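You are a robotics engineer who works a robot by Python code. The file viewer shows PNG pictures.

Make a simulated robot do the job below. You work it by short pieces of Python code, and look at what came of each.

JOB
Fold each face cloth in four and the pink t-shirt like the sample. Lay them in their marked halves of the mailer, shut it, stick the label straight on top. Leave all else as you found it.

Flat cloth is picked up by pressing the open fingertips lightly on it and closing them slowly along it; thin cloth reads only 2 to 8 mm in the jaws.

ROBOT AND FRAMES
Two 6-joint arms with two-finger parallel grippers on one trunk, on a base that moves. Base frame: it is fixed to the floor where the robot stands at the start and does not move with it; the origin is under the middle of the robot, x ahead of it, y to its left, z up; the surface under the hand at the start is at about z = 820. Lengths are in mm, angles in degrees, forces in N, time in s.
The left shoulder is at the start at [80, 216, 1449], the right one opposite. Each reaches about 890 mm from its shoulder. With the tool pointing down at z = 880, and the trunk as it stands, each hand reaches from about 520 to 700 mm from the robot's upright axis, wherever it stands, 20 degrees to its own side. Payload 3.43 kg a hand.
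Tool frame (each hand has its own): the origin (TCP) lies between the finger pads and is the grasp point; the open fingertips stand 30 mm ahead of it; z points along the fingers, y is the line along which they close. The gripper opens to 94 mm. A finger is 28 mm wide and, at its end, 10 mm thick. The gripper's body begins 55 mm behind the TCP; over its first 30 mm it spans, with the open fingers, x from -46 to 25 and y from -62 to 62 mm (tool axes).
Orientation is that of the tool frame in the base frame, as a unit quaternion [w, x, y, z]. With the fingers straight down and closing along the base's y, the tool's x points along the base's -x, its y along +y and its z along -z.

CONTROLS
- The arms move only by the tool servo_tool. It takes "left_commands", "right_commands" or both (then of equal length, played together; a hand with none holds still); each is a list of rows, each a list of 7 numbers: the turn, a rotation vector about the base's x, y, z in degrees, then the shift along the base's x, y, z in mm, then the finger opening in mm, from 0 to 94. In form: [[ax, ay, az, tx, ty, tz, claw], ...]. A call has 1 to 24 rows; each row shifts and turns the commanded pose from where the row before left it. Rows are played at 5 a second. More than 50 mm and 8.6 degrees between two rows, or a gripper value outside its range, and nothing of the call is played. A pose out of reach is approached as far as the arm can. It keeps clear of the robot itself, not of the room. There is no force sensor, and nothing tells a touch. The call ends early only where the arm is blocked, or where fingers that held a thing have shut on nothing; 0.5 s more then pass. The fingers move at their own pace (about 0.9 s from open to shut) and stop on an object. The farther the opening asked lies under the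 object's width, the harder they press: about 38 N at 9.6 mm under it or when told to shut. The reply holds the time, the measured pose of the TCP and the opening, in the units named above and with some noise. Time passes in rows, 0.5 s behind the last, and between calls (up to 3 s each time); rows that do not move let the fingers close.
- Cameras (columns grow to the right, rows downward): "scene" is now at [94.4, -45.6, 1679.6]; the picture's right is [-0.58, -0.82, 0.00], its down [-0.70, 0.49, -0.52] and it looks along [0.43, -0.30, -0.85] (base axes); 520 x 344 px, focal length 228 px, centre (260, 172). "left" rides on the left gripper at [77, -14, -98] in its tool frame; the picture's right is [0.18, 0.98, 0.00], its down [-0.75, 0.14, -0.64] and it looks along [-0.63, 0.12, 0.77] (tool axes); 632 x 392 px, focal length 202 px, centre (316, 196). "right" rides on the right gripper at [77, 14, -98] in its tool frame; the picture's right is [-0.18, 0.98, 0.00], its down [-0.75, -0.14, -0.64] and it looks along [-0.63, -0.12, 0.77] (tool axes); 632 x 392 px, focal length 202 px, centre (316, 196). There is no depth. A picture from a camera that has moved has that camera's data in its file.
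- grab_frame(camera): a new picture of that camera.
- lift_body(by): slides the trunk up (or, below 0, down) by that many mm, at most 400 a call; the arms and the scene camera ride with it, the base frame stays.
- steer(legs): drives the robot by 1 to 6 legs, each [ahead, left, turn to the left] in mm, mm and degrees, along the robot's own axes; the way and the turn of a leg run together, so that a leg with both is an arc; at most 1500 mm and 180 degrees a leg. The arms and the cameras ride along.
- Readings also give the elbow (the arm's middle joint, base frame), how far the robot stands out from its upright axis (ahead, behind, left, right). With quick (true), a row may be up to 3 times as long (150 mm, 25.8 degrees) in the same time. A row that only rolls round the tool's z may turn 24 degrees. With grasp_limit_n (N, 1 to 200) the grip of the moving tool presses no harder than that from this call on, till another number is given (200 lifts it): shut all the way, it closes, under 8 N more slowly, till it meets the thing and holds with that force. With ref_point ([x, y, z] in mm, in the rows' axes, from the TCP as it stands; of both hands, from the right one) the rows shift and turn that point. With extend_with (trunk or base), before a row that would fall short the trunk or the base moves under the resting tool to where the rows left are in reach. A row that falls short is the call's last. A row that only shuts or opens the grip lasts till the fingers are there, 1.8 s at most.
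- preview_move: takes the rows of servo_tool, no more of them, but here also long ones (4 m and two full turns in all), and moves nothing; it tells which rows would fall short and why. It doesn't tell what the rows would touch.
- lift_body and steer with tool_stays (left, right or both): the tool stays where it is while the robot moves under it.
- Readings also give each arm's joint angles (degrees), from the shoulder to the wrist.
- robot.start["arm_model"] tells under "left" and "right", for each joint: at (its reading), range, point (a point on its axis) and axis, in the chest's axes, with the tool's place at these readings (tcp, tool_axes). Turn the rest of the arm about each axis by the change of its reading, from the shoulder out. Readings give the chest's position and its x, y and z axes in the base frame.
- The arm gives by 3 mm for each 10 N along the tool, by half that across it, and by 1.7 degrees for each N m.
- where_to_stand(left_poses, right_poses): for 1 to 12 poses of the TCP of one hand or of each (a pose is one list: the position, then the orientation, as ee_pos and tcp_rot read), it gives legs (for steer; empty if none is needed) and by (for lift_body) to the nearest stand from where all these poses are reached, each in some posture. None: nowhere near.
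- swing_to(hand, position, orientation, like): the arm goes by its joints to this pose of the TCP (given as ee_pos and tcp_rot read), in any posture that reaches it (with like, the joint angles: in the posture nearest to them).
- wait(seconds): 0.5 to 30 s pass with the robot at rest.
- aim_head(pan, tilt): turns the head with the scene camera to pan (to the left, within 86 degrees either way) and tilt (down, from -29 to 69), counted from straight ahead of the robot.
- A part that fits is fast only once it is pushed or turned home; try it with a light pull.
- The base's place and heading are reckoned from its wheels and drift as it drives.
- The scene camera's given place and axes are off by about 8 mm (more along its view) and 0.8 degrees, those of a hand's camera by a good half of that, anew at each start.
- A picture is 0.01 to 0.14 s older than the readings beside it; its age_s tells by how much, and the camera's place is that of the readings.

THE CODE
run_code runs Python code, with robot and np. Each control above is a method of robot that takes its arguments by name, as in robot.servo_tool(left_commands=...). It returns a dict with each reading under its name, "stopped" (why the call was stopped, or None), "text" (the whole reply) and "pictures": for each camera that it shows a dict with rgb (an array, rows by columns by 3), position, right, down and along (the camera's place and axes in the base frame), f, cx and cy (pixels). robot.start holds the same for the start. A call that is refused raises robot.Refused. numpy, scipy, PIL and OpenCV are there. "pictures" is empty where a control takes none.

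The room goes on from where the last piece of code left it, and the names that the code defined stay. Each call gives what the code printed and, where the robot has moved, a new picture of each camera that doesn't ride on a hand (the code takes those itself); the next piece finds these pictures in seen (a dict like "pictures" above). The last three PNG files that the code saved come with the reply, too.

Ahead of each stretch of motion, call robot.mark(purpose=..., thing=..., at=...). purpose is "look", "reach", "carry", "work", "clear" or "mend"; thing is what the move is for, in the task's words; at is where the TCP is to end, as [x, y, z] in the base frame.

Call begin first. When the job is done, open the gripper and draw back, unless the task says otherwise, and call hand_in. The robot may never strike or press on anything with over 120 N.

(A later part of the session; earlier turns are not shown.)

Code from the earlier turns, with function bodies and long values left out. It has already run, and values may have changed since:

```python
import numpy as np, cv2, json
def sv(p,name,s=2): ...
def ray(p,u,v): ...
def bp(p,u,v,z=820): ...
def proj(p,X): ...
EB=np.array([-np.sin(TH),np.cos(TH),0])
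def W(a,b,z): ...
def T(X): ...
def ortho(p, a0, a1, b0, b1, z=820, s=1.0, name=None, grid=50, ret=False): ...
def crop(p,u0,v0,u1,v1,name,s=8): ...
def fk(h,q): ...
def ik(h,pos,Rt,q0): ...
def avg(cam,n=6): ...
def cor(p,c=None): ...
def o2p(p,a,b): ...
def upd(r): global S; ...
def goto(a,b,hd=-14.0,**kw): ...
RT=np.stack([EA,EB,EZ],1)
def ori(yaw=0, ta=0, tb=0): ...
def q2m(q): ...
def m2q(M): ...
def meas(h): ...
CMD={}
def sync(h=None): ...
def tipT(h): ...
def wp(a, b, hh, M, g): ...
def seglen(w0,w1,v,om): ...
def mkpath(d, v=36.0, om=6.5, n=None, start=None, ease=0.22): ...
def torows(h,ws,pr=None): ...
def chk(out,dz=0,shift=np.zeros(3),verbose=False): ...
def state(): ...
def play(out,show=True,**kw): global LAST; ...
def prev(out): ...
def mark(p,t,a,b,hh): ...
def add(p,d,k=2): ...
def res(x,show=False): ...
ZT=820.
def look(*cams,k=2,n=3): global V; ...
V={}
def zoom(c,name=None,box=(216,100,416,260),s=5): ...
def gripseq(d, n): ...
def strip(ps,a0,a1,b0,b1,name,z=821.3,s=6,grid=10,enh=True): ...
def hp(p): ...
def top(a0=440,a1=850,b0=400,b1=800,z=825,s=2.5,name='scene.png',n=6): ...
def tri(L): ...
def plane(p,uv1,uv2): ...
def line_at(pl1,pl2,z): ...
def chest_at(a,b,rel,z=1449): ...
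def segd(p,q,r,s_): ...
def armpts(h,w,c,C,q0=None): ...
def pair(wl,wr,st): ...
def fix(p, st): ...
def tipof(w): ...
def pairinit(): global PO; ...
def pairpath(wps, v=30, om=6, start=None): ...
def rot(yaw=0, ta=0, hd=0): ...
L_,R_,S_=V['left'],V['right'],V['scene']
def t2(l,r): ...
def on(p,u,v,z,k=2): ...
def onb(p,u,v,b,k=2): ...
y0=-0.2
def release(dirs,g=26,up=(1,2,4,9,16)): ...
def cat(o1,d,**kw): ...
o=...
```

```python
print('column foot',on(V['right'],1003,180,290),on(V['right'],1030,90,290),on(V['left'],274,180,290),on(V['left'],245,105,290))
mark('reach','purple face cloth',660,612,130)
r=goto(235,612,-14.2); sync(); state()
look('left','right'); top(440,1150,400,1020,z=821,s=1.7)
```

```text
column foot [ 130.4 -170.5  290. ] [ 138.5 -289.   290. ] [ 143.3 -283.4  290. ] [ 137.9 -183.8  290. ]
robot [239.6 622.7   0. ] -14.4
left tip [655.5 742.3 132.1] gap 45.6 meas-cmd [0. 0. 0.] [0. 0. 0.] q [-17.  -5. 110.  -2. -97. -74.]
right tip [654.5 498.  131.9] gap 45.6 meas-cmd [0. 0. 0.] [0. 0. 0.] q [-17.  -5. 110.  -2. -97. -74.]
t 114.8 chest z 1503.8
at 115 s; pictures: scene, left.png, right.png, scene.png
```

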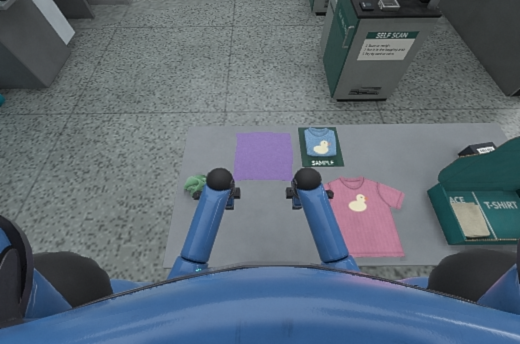

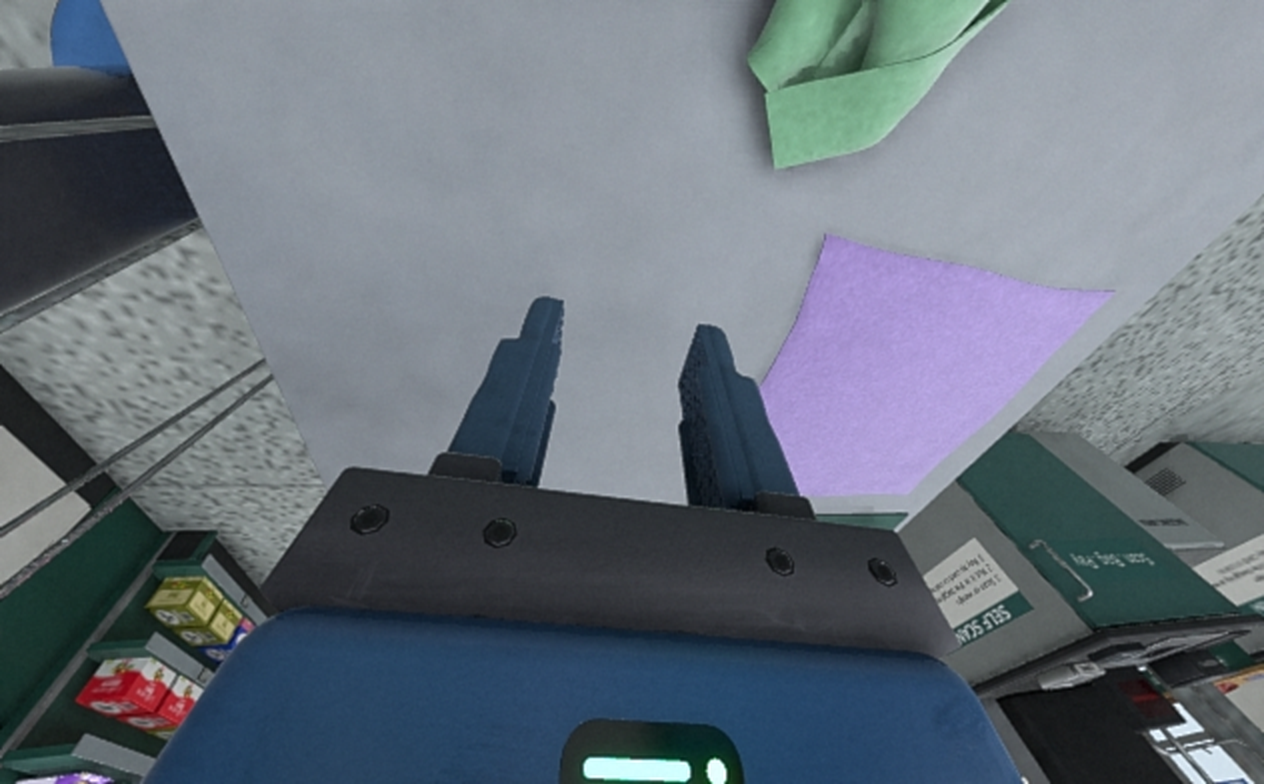

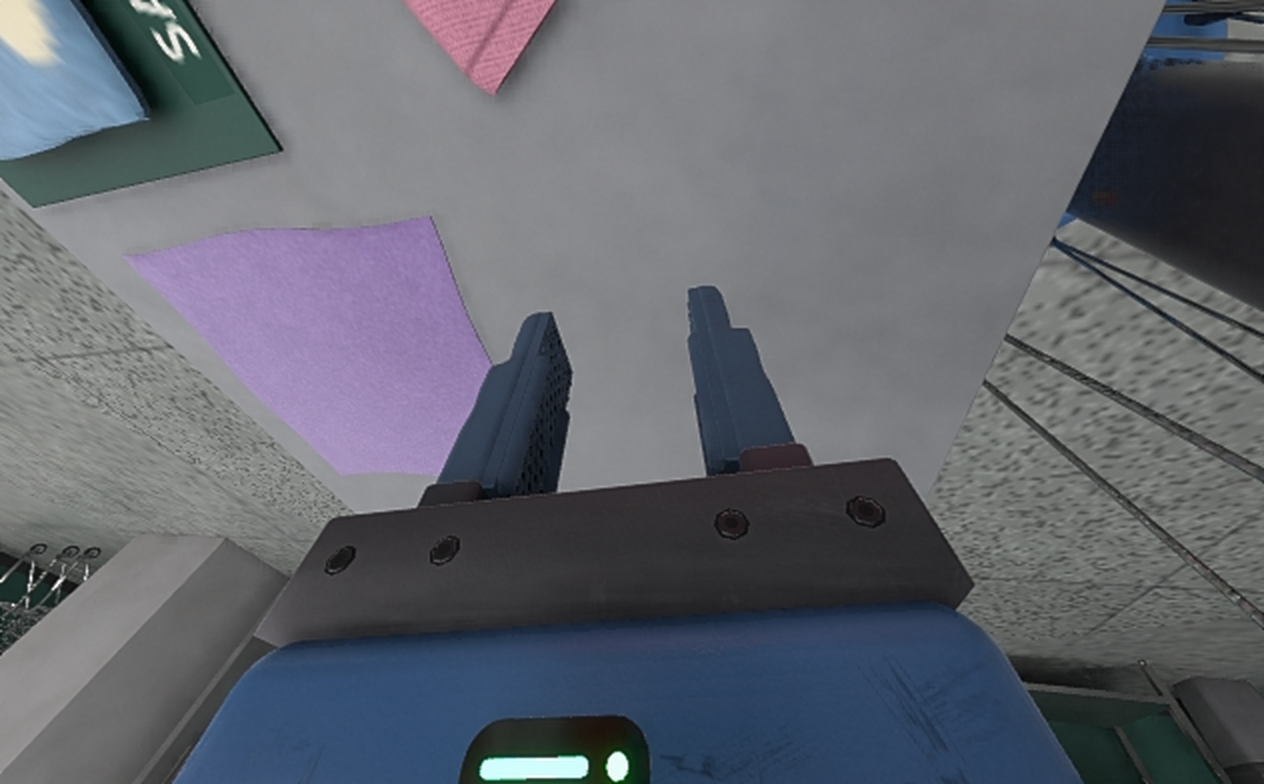

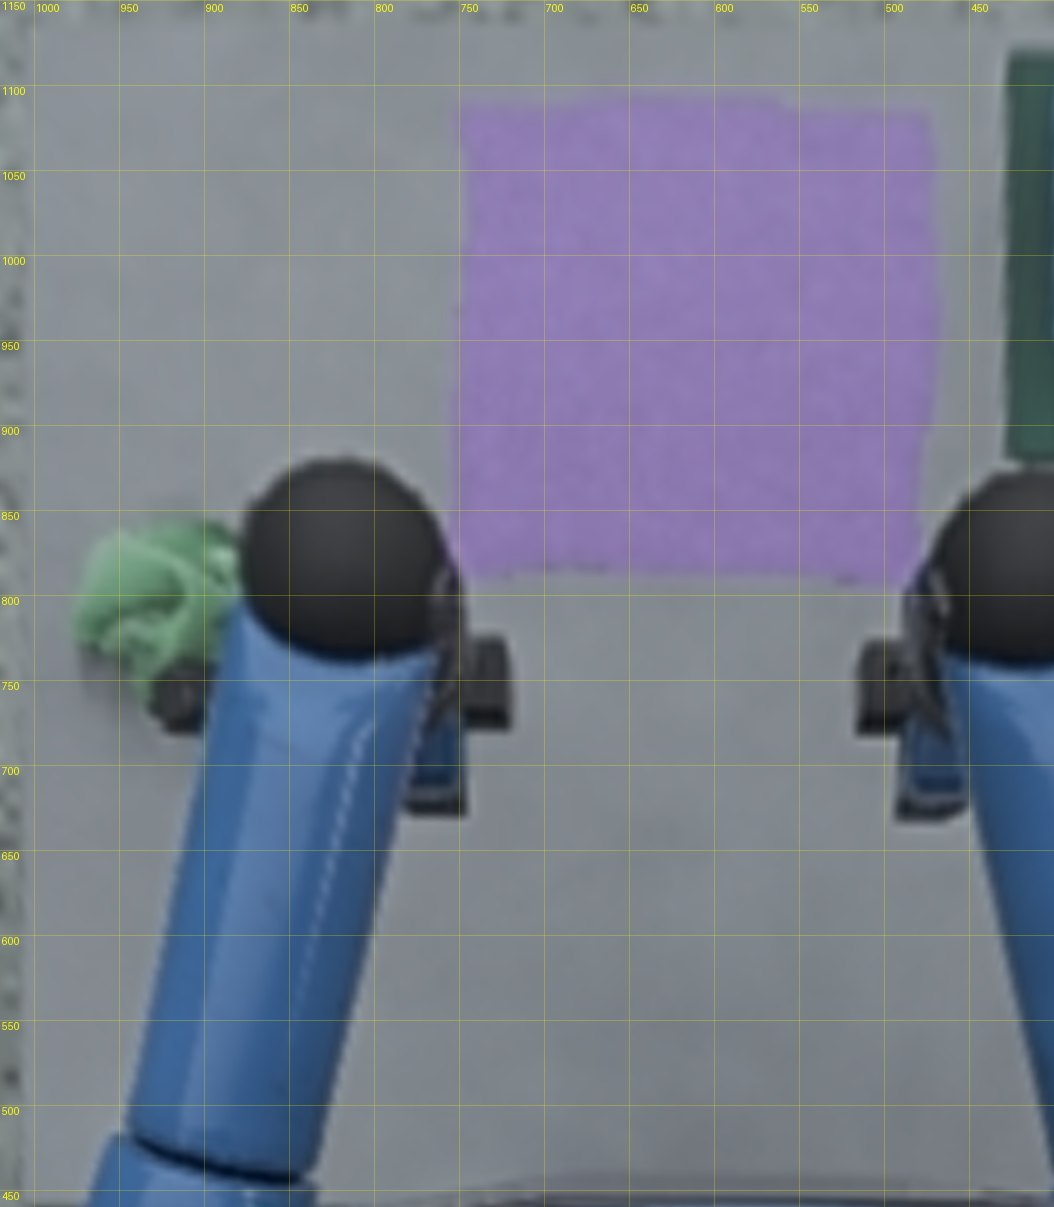

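```python
print(on(V['left'],826,233,821.3),on(V['left'],1116,291,821.3),on(V['right'],431,215,821.3),on(V['right'],125,256,821.3))
pNL=on(V['left'],826,233,821.3); pNR=on(V['right'],431,215,821.3)
mark('reach','purple face cloth, near corners',843,743,0)
upd(robot.lift_body(by=-55)); sync()
aL,bL,aR,bR=pNL[0]+38,pNL[1]-19,pNR[0]+38,pNR[1]+17
o=mkpath(dict(left=[wp(aL-25,bL,42,ori(-90,2),46),wp(aL,bL,14,ori(-90),46),wp(aL,bL,-1,ori(-90),46)],right=[wp(aR-25,bR,42,ori(90,2),46),wp(aR,bR,14,ori(90),46),wp(aR,bR,-1,ori(90),46)]),v=[36,18,7])
if chk(o): play(o)
zoom('left'); zoom('right')
```

```text
[805.5 758.9 821.3] [1087.7  751.1  821.3] [802.2 478.6 821.3] [1081.9  471.   821.3]
left rows 11 err 0.0 [] min [-16.  -2.  40.  -2. -97. -79.] max [-10.  35. 106.   0. -75. -74.] step [2. 6. 9. 0. 4. 1.]
right rows 11 err 0.0 [] min [-16.  -2.  41.  -2. -97. -80.] max [-10.  34. 106.   0. -75. -75.] step [2. 6. 9. 0. 4. 2.]
left tip [844.4 740.2   1.8] gap 45.6 meas-cmd [0.8 0.2 2.8] [ 0.1 -0.2  0. ] q [-10.  35.  40.  -0. -75. -79.]
right tip [840.1 495.4   2.3] gap 45.6 meas-cmd [-0.2 -0.3  3.3] [ 0.1 -0.2 -0.1] q [-10.  34.  42.   0. -76. -80.]
t 118.6 chest z 1449.4
at 119 s; pictures: scene, left.png, right.png
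```

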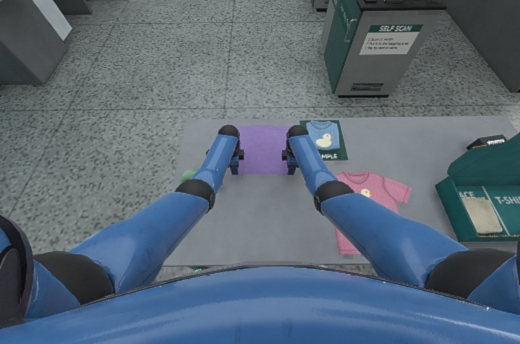

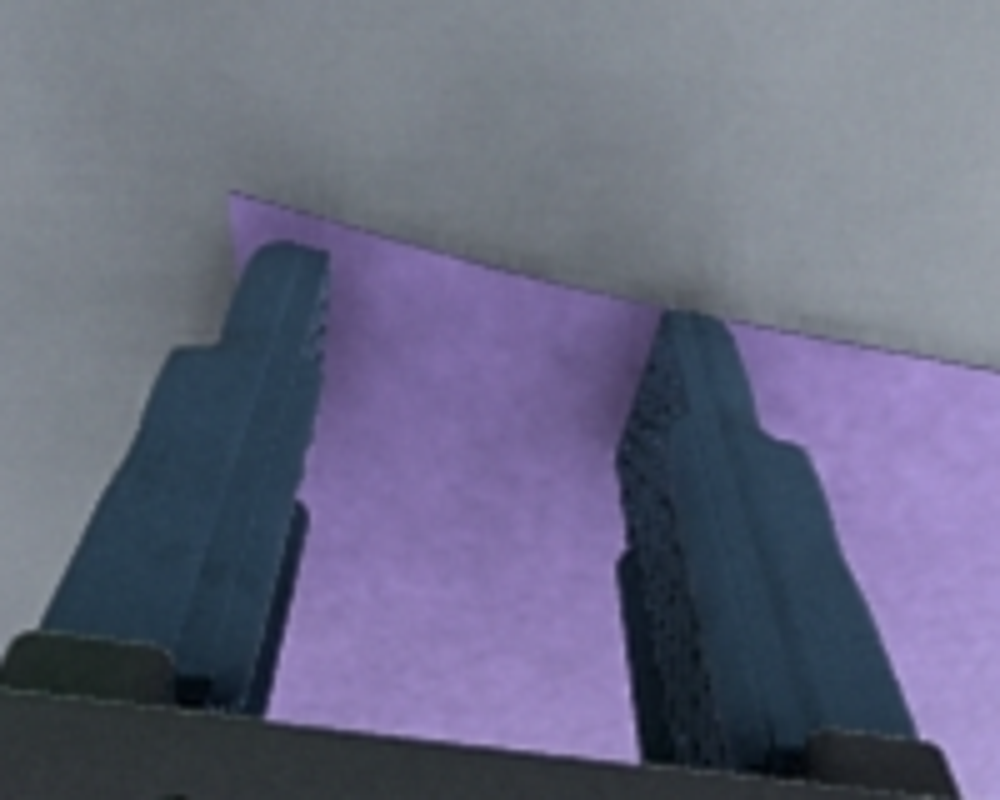

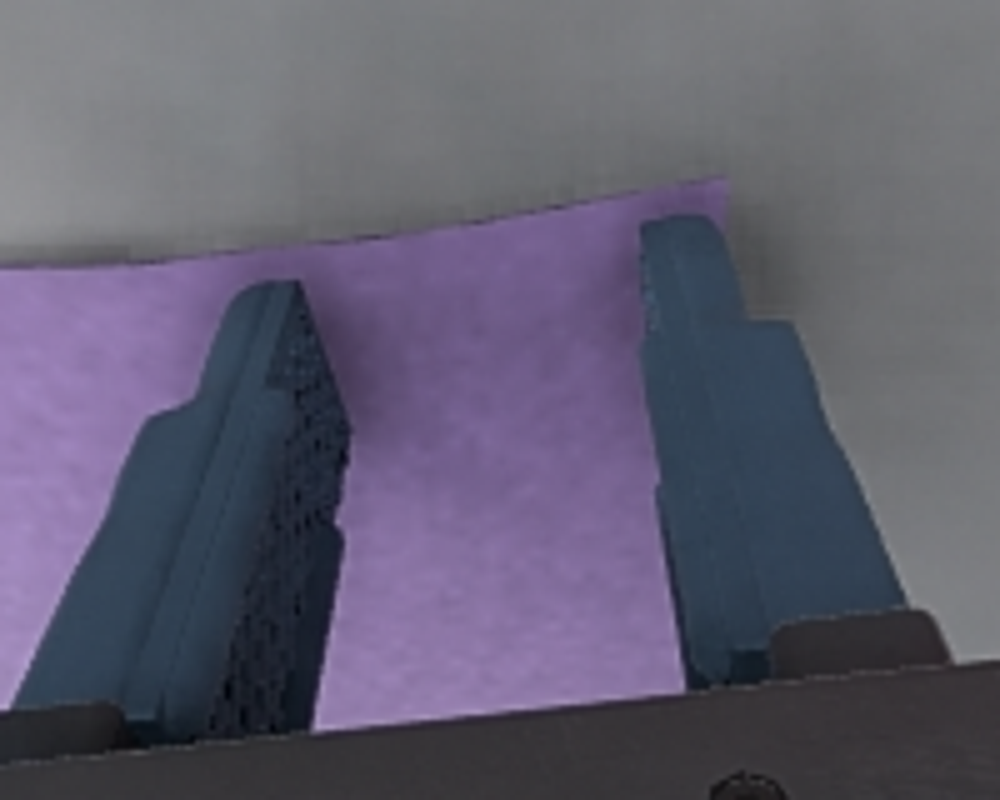

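```python
mark('work','purple face cloth, pinch near corners',828,742,0)
o=gripseq(dict(left=((-15,0,0),0),right=((-15,0,0),0)),9)
play(o); zoom('left'); zoom('right')
```

```text
left tip [831.2 739.7   1.9] gap 3.0 meas-cmd [ 2.4 -0.   2.9] [-0.3 -0.6  0. ] q [-10.  31.  48.   0. -78. -79.]
right tip [827.2 496.2   2.3] gap 8.9 meas-cmd [1.8 0.6 3.3] [ 0.  -0.3  0. ] q [-10.  30.  48.   0. -79. -80.]
t 120.9 chest z 1449.2
at 121 s; pictures: scene, left.png, right.png
```

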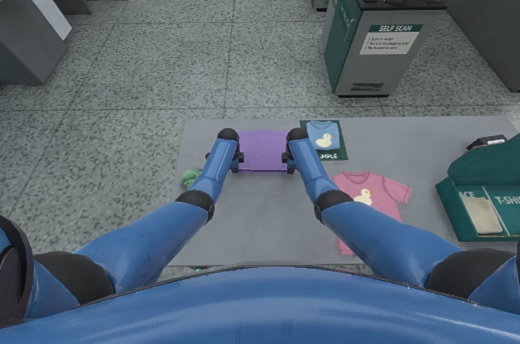

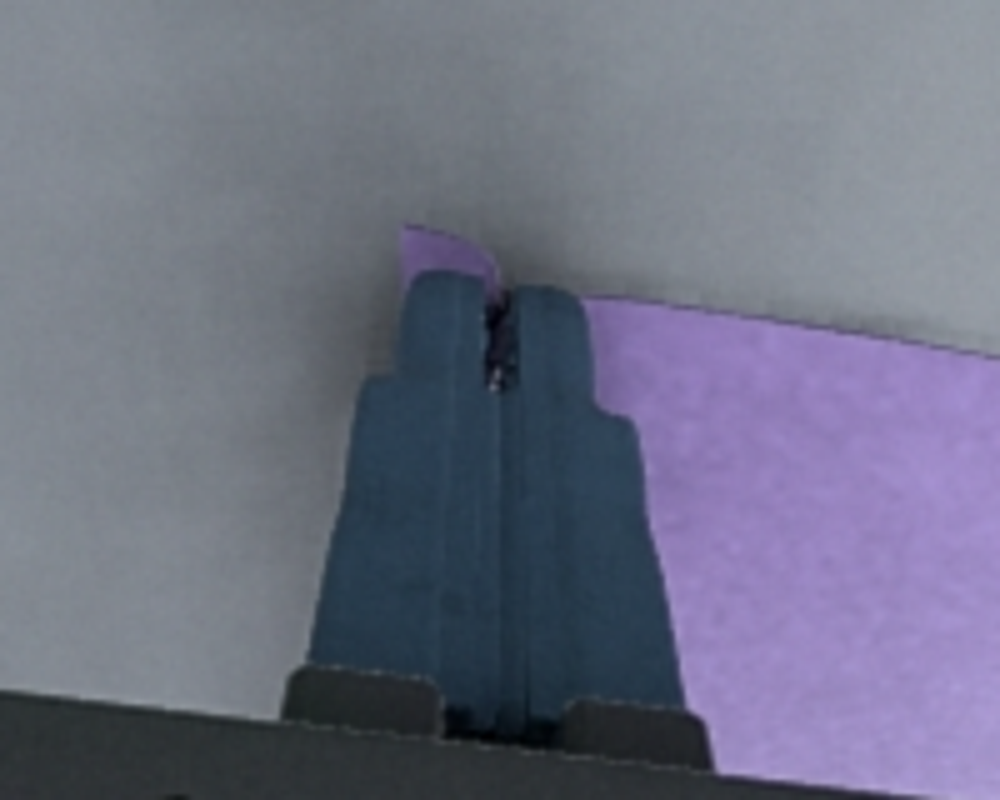

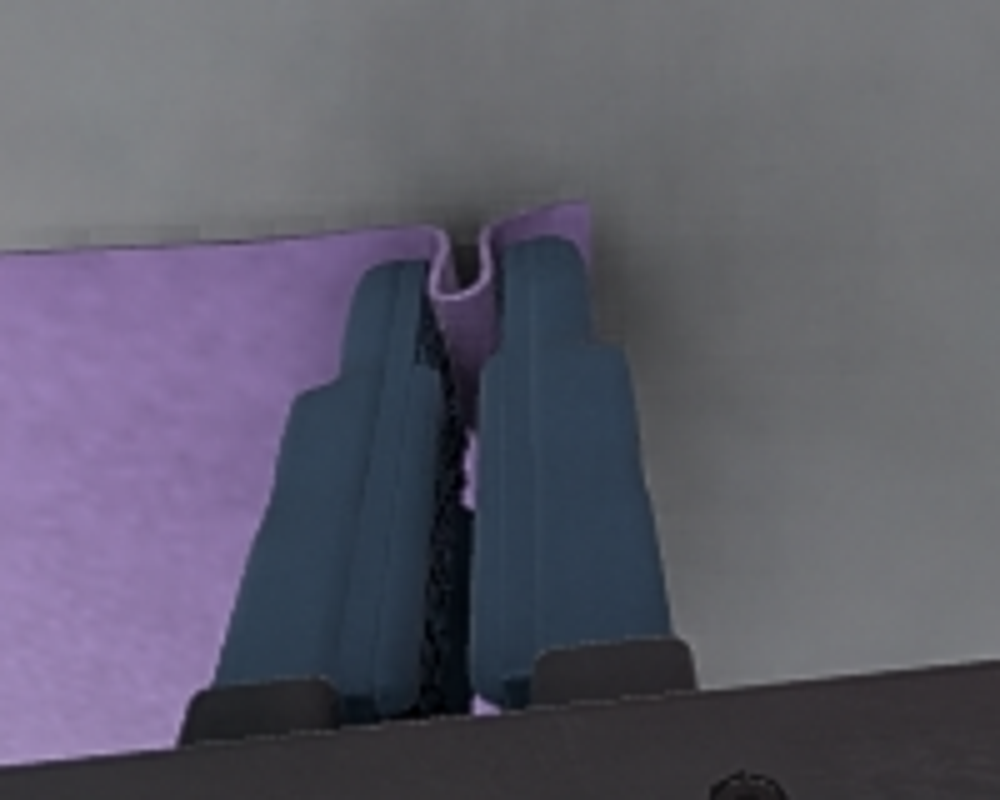

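```python
mark('work','purple face cloth, draw near and lift its edge',548,740,100)
o=mkpath(dict(left=[wp(815,740,14,ori(-90),0),wp(770,738,36,ori(-90),0),wp(650,736,72,ori(-90,2),0),wp(552,735,98,ori(-90,4),0)],right=[wp(811,496,14,ori(90),0),wp(767,494,36,ori(90),0),wp(648,492,72,ori(90,2),0),wp(550,491,98,ori(90,4),0)]),v=[12,20,26,24])
if chk(o): play(o)
look('left','right'); top(440,900,400,850,z=821,s=2.4)
```

```text
left rows 16 err 0.0 [] min [ -25.  -17.   49.   -2. -104.  -79.] max [-11.  30. 125.   0. -79. -65.] step [2. 4. 7. 0. 3. 2.]
right rows 16 err 0.0 [] min [ -21.  -18.   50.   -1. -104.  -80.] max [-10.  30. 126.   0. -79. -69.] step [2. 4. 7. 0. 3. 1.]
left tip [552.8 735.5  97.1] gap 3.0 meas-cmd [ 0.7  0.5 -0.9] [ 0.1 -0.2  0.1] q [ -25.  -18.  125.   -2. -104.  -65.]
right tip [549.  491.4  97.5] gap 8.9 meas-cmd [-0.8  0.3 -0.5] [ 0.1  0.3 -0.1] q [ -21.  -19.  126.   -1. -104.  -69.]
t 124.6 chest z 1449.1
at 125 s; pictures: scene, left.png, right.png, scene.png
```

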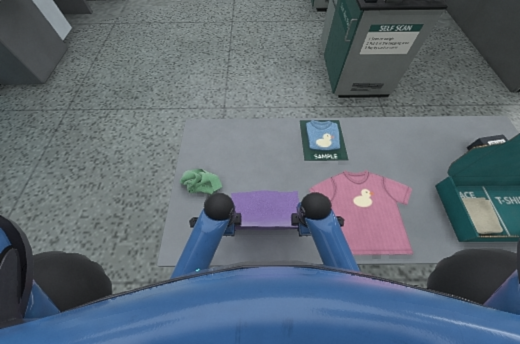

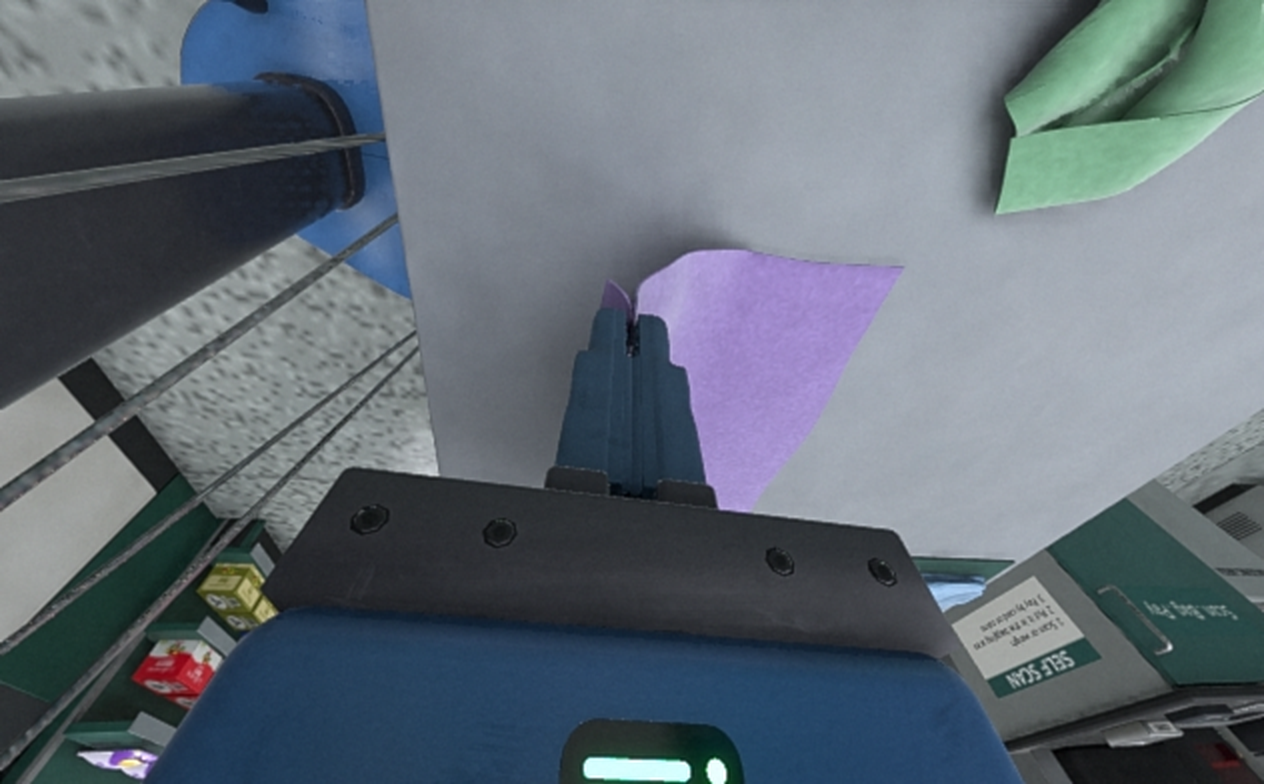

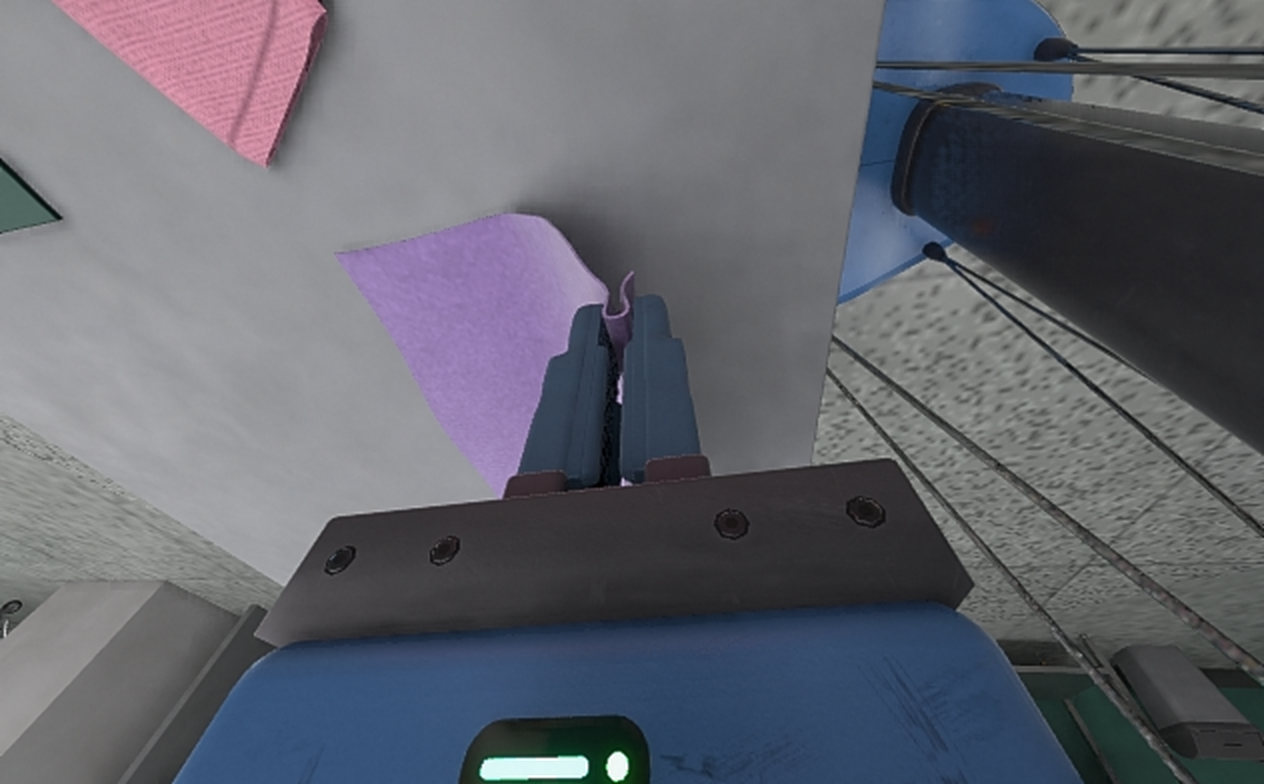

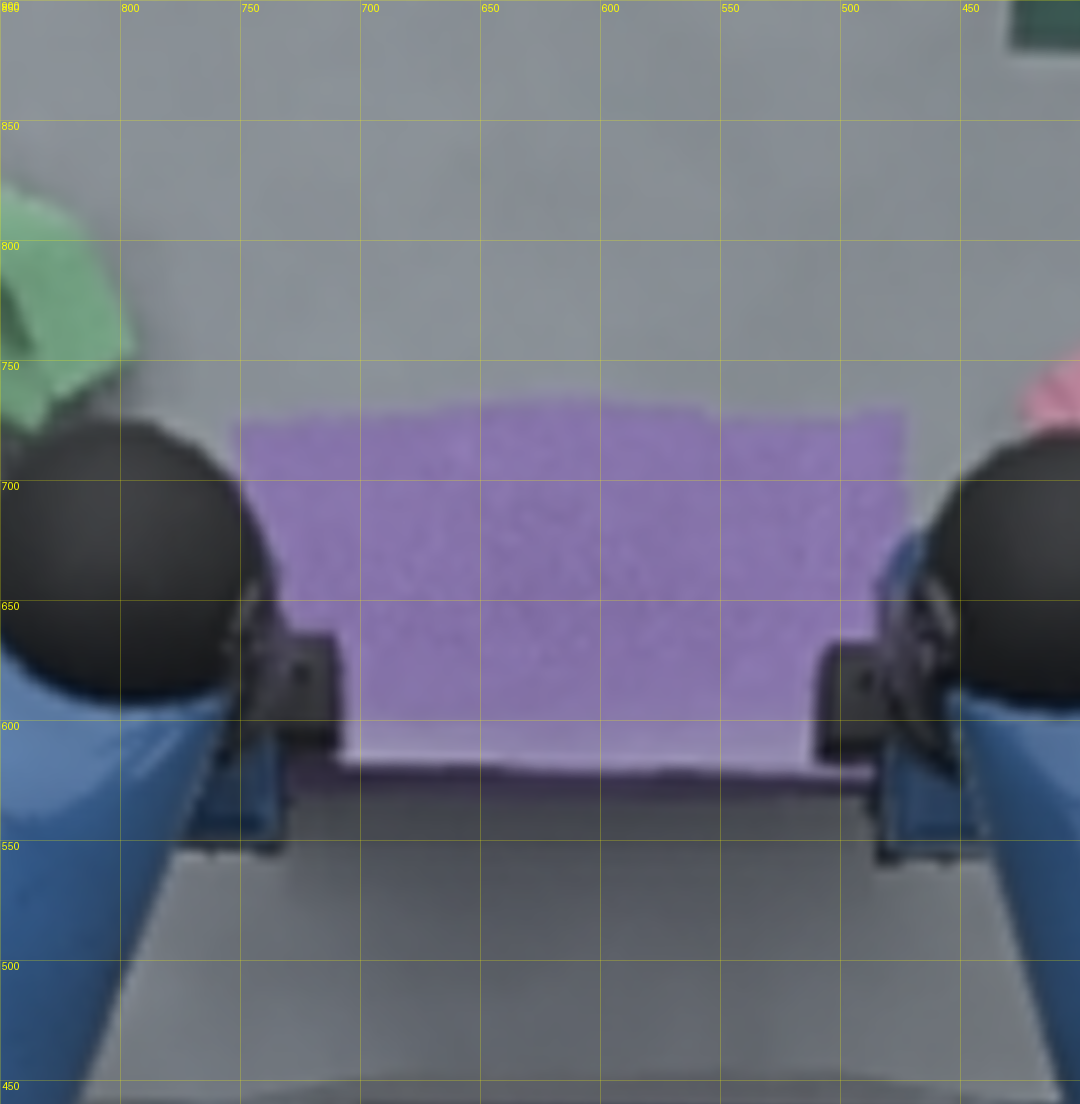

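```python
print(on(V['left'],905,267,821.3),on(V['right'],335,253,821.3))
mark('work','purple face cloth, first fold',661,736,13)
L=[(576,735,83,2),(618,735,68,-6),(648,736,41,-13),(659,736,14,-18)]
Rr=[(578,491,84,2),(623,491,70,-6),(655,492,42,-13),(667,492,14,-18)]
o=mkpath(dict(left=[wp(a,b,h,ori(-90,t),0) for a,b,h,t in L],right=[wp(a,b,h,ori(90,t),0) for a,b,h,t in Rr]),v=15,om=4)
if chk(o): play(o)
zoom('left',box=(176,90,436,260),s=5); zoom('right',box=(196,90,456,260),s=5); top(520,800,420,800,z=825,s=3.2)
```

```text
[725.  753.6 821.3] [727.3 473.1 821.3]
left rows 13 err 0.0 [] min [ -24.  -17.   77.   -2. -109.  -76.] max [ -14.   12.  124.    4. -104.  -66.] step [2. 3. 5. 1. 2. 1.]
right rows 13 err 0.0 [] min [ -21.  -18.   75.   -1. -110.  -78.] max [ -12.   13.  124.    4. -104.  -70.] step [1. 3. 5. 1. 2. 1.]
left tip [660.2 735.8  14.1] gap 3.0 meas-cmd [ 1.2 -0.3  0.1] [0.1 0.  0.1] q [ -14.   12.   77.    4. -106.  -75.]
right tip [666.5 491.8  13.4] gap 8.9 meas-cmd [-0.5 -0.2 -0.6] [ 0. -0.  0.] q [ -12.   13.   76.    4. -106.  -78.]
t 127.8 chest z 1449.2
at 128 s; pictures: scene, left.png, right.png, scene.png
```

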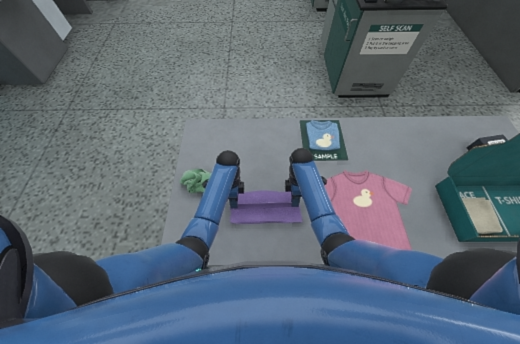

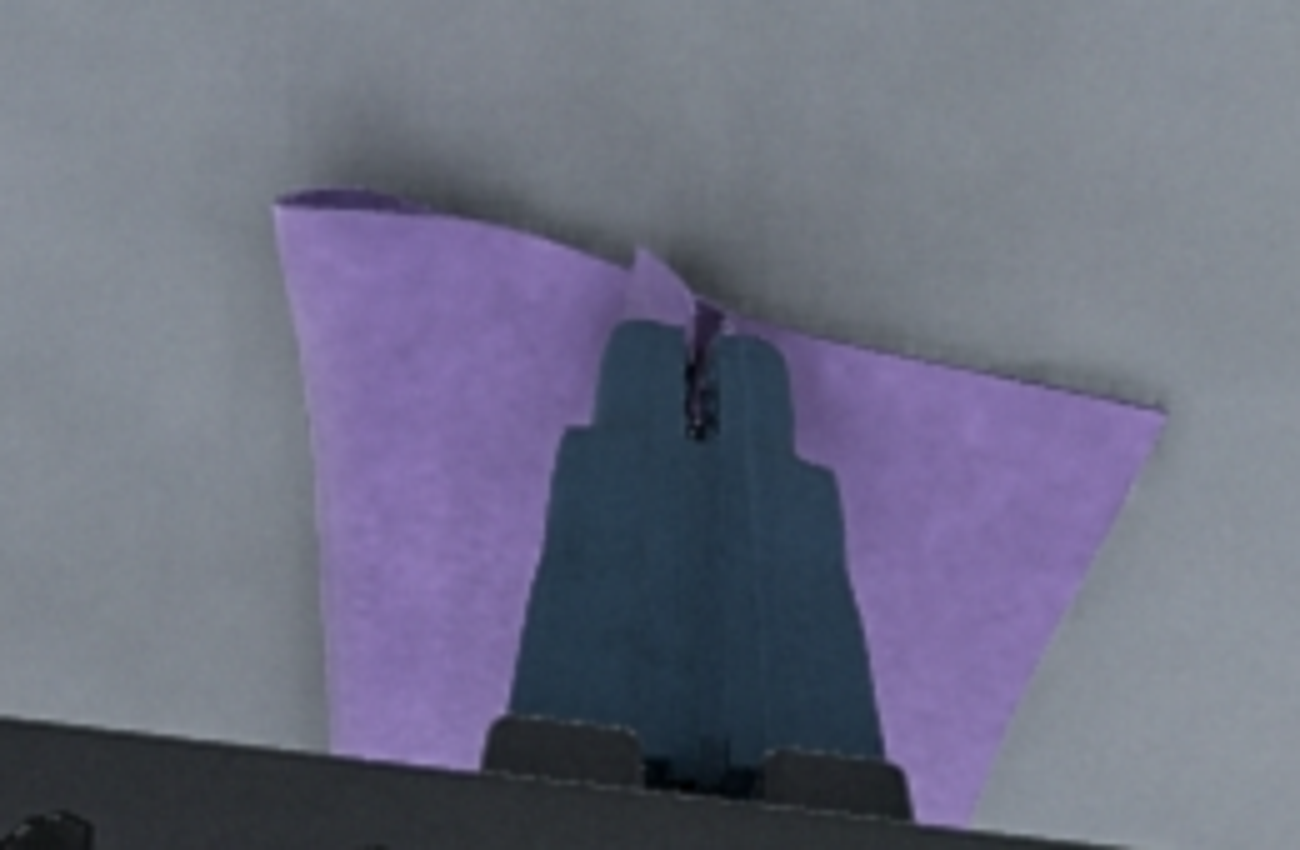

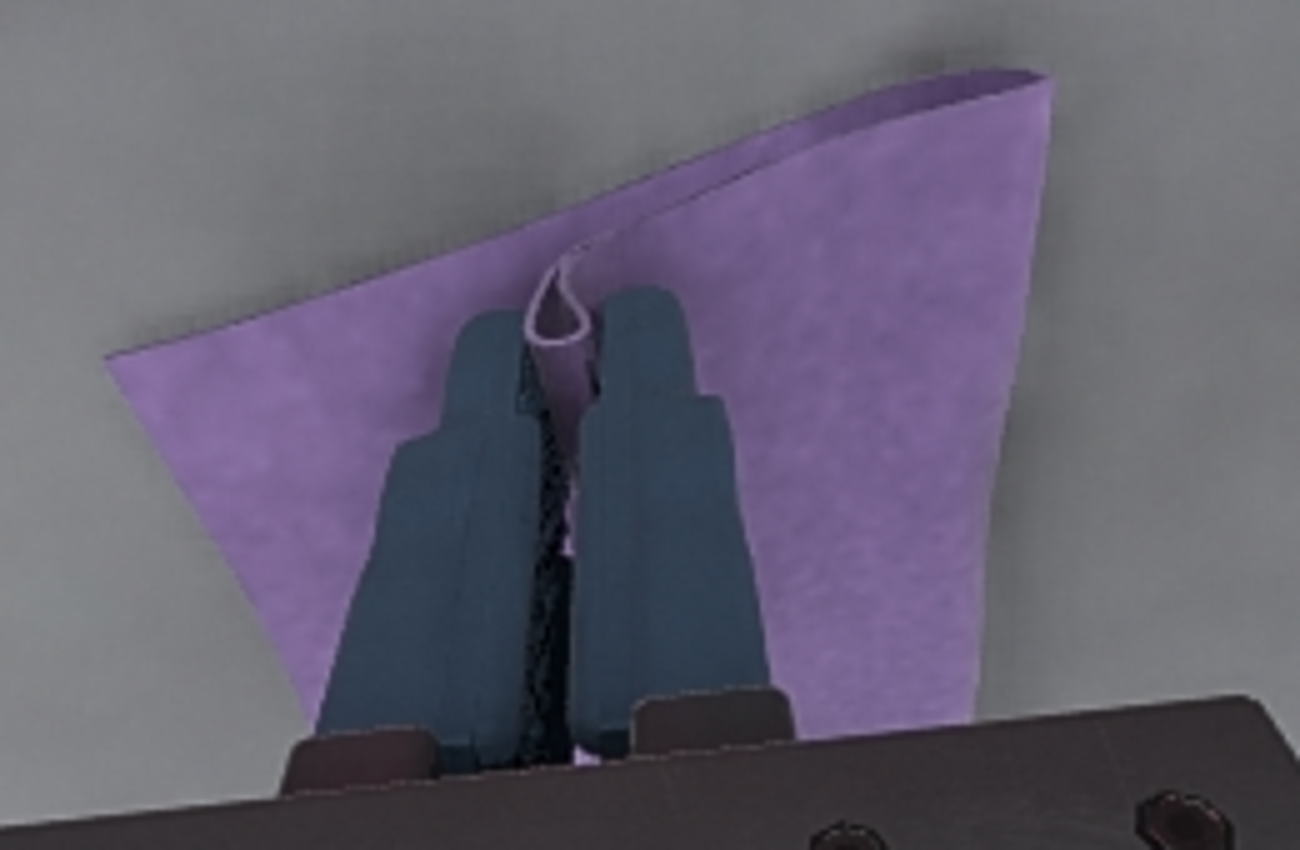

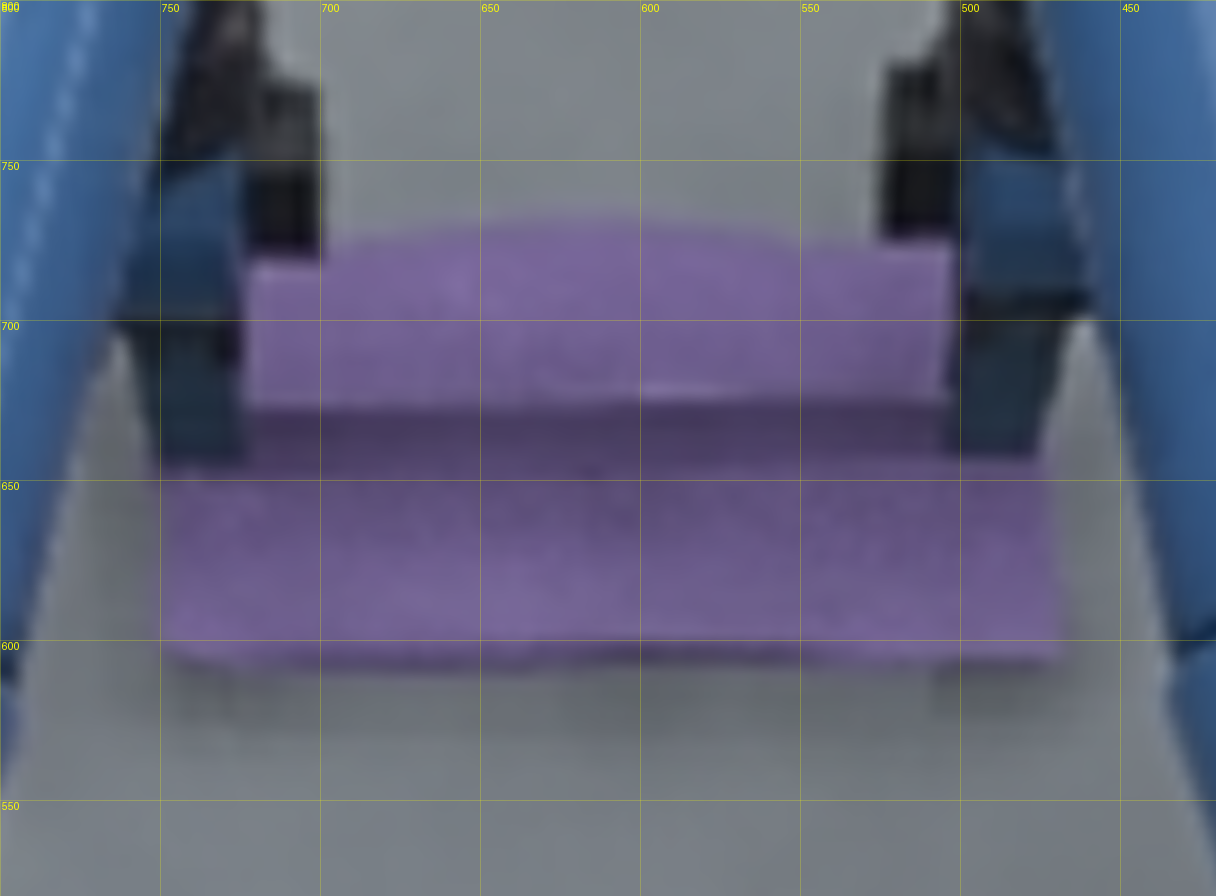

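```python
mark('clear','purple face cloth',690,736,70)
o=release(dict(left=(1.5,0),right=(1.5,0)),g=30,up=(1.5,3,6,12,22))
o=cat(o,dict(left=[wp(684,736,72,ori(-90,-6),40)],right=[wp(690,492,72,ori(90,-6),40)]),v=18)
if chk(o): play(o)
look('left','right'); top(520,800,420,800,z=825,s=3.2)
```

```text
left rows 8 err 0.0 [] min [ -14.    8.   77.    2. -110.  -76.] max [ -13.   13.   94.    4. -106.  -75.] step [0. 2. 6. 1. 2. 0.]
right rows 8 err 0.0 [] min [ -12.    8.   75.    1. -109.  -78.] max [ -11.   14.   93.    4. -106.  -78.] step [0. 2. 6. 1. 2. 0.]
left tip [684.9 736.7  70.8] gap 41.3 meas-cmd [ 0.7  0.8 -1.2] [-0.1 -0.2  0. ] q [ -14.    8.   94.    2. -108.  -75.]
right tip [689.2 491.9  71.6] gap 40.8 meas-cmd [-0.8 -0.1 -0.4] [ 0. -0.  0.] q [ -12.    8.   94.    1. -108.  -78.]
t 130.2 chest z 1449.1
at 130 s; pictures: scene, left.png, right.png, scene.png
```

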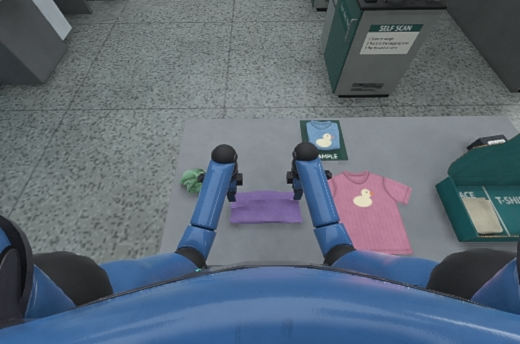

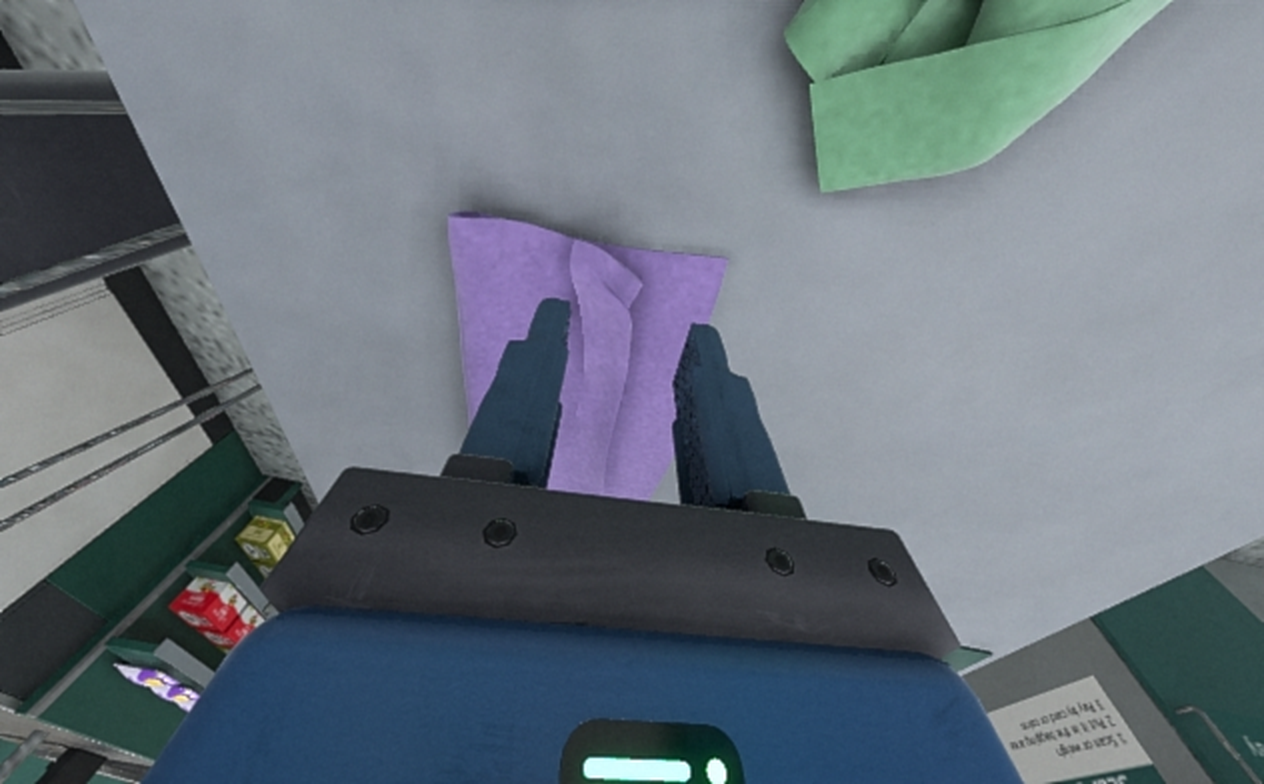

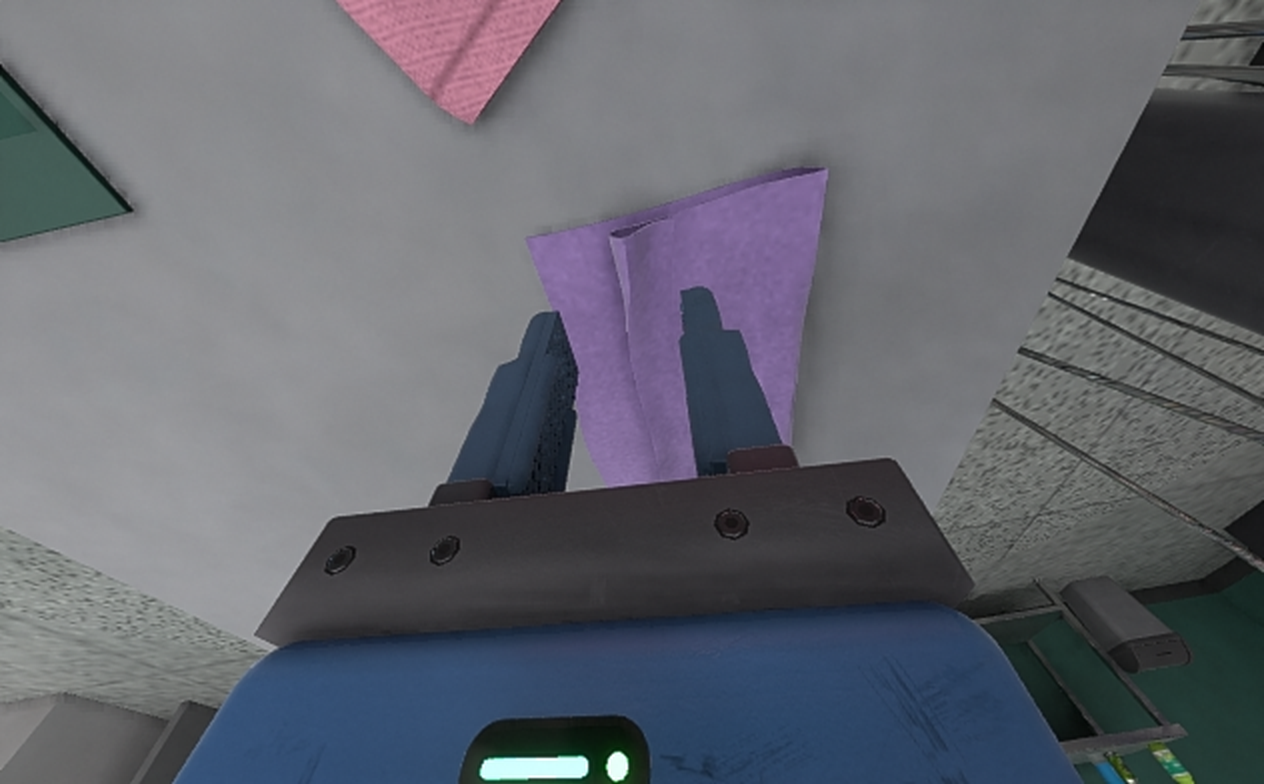

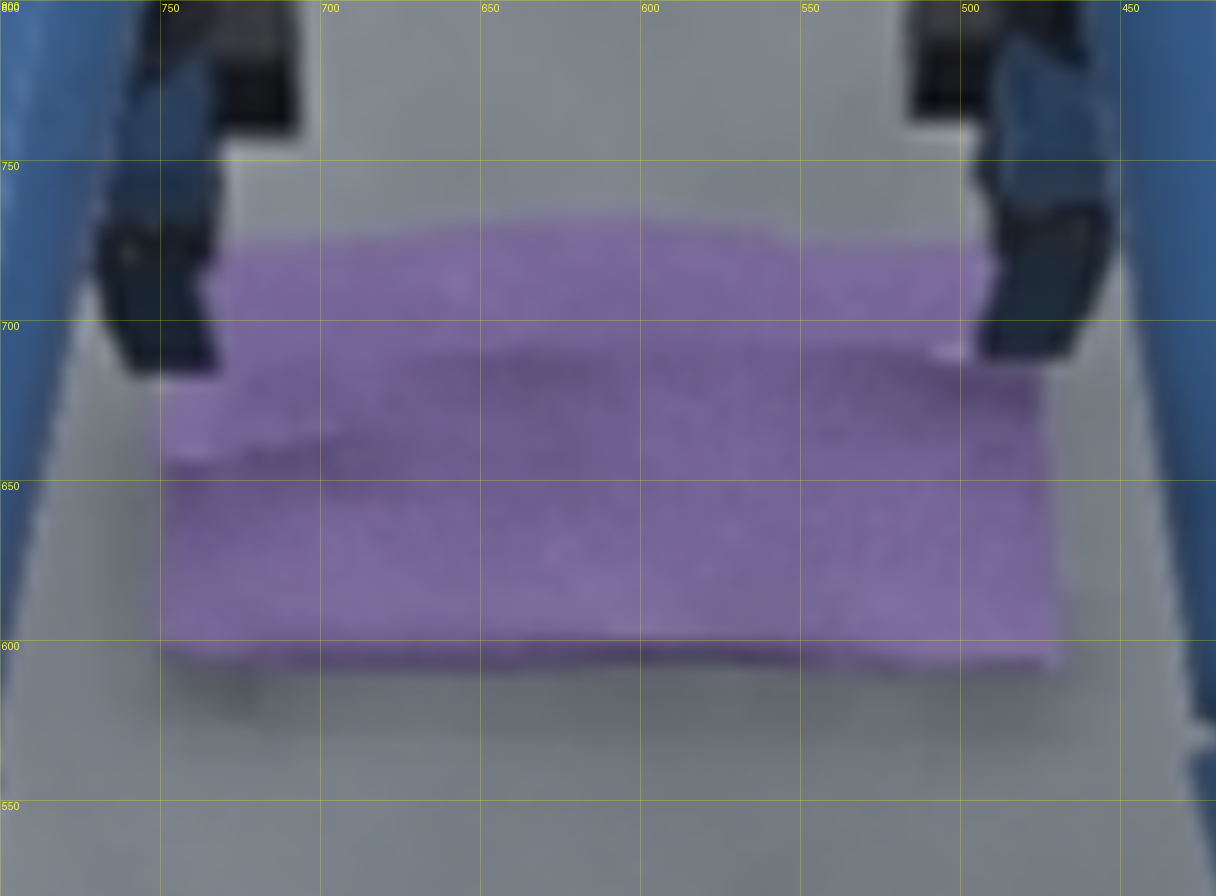

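```python
mark('mend','purple face cloth, brush the hem open',730,715,6)
pts=[(645,38,8),(635,7,0),(660,5.8,0),(700,5.8,0),(728,7,0),(742,22,0),(742,66,10)]
o=mkpath(dict(left=[wp(a,716,h,ori(-90,-2),g) for a,h,g in pts],right=[wp(a+1,510,h,ori(90,-2),g) for a,h,g in pts]),v=[24,14,11,11,12,14,22])
if chk(o): play(o)
look('left','right'); top(520,800,420,800,z=825,s=3.2)
```

```text
left rows 20 err 0.0 [] min [ -20.   -1.   75.    1. -107.  -74.] max [-15.  15.  98.   2. -91. -69.] step [2. 3. 4. 0. 4. 2.]
right rows 20 err 0.0 [] min [ -18.   -2.   75.    0. -107.  -77.] max [-13.  15.  98.   1. -91. -73.] step [2. 3. 4. 0. 4. 2.]
left tip [742.6 716.6  65.2] gap 10.0 meas-cmd [ 0.6  0.6 -0.8] [-0.   0.   0.1] q [ -15.   15.   84.    0. -101.  -74.]
right tip [742.  510.2  65.8] gap 8.1 meas-cmd [-0.8  0.3 -0.2] [-0.2  0.3 -0.1] q [ -14.   15.   84.    0. -101.  -76.]
t 134.8 chest z 1449.1
at 135 s; pictures: scene, left.png, right.png, scene.png
```

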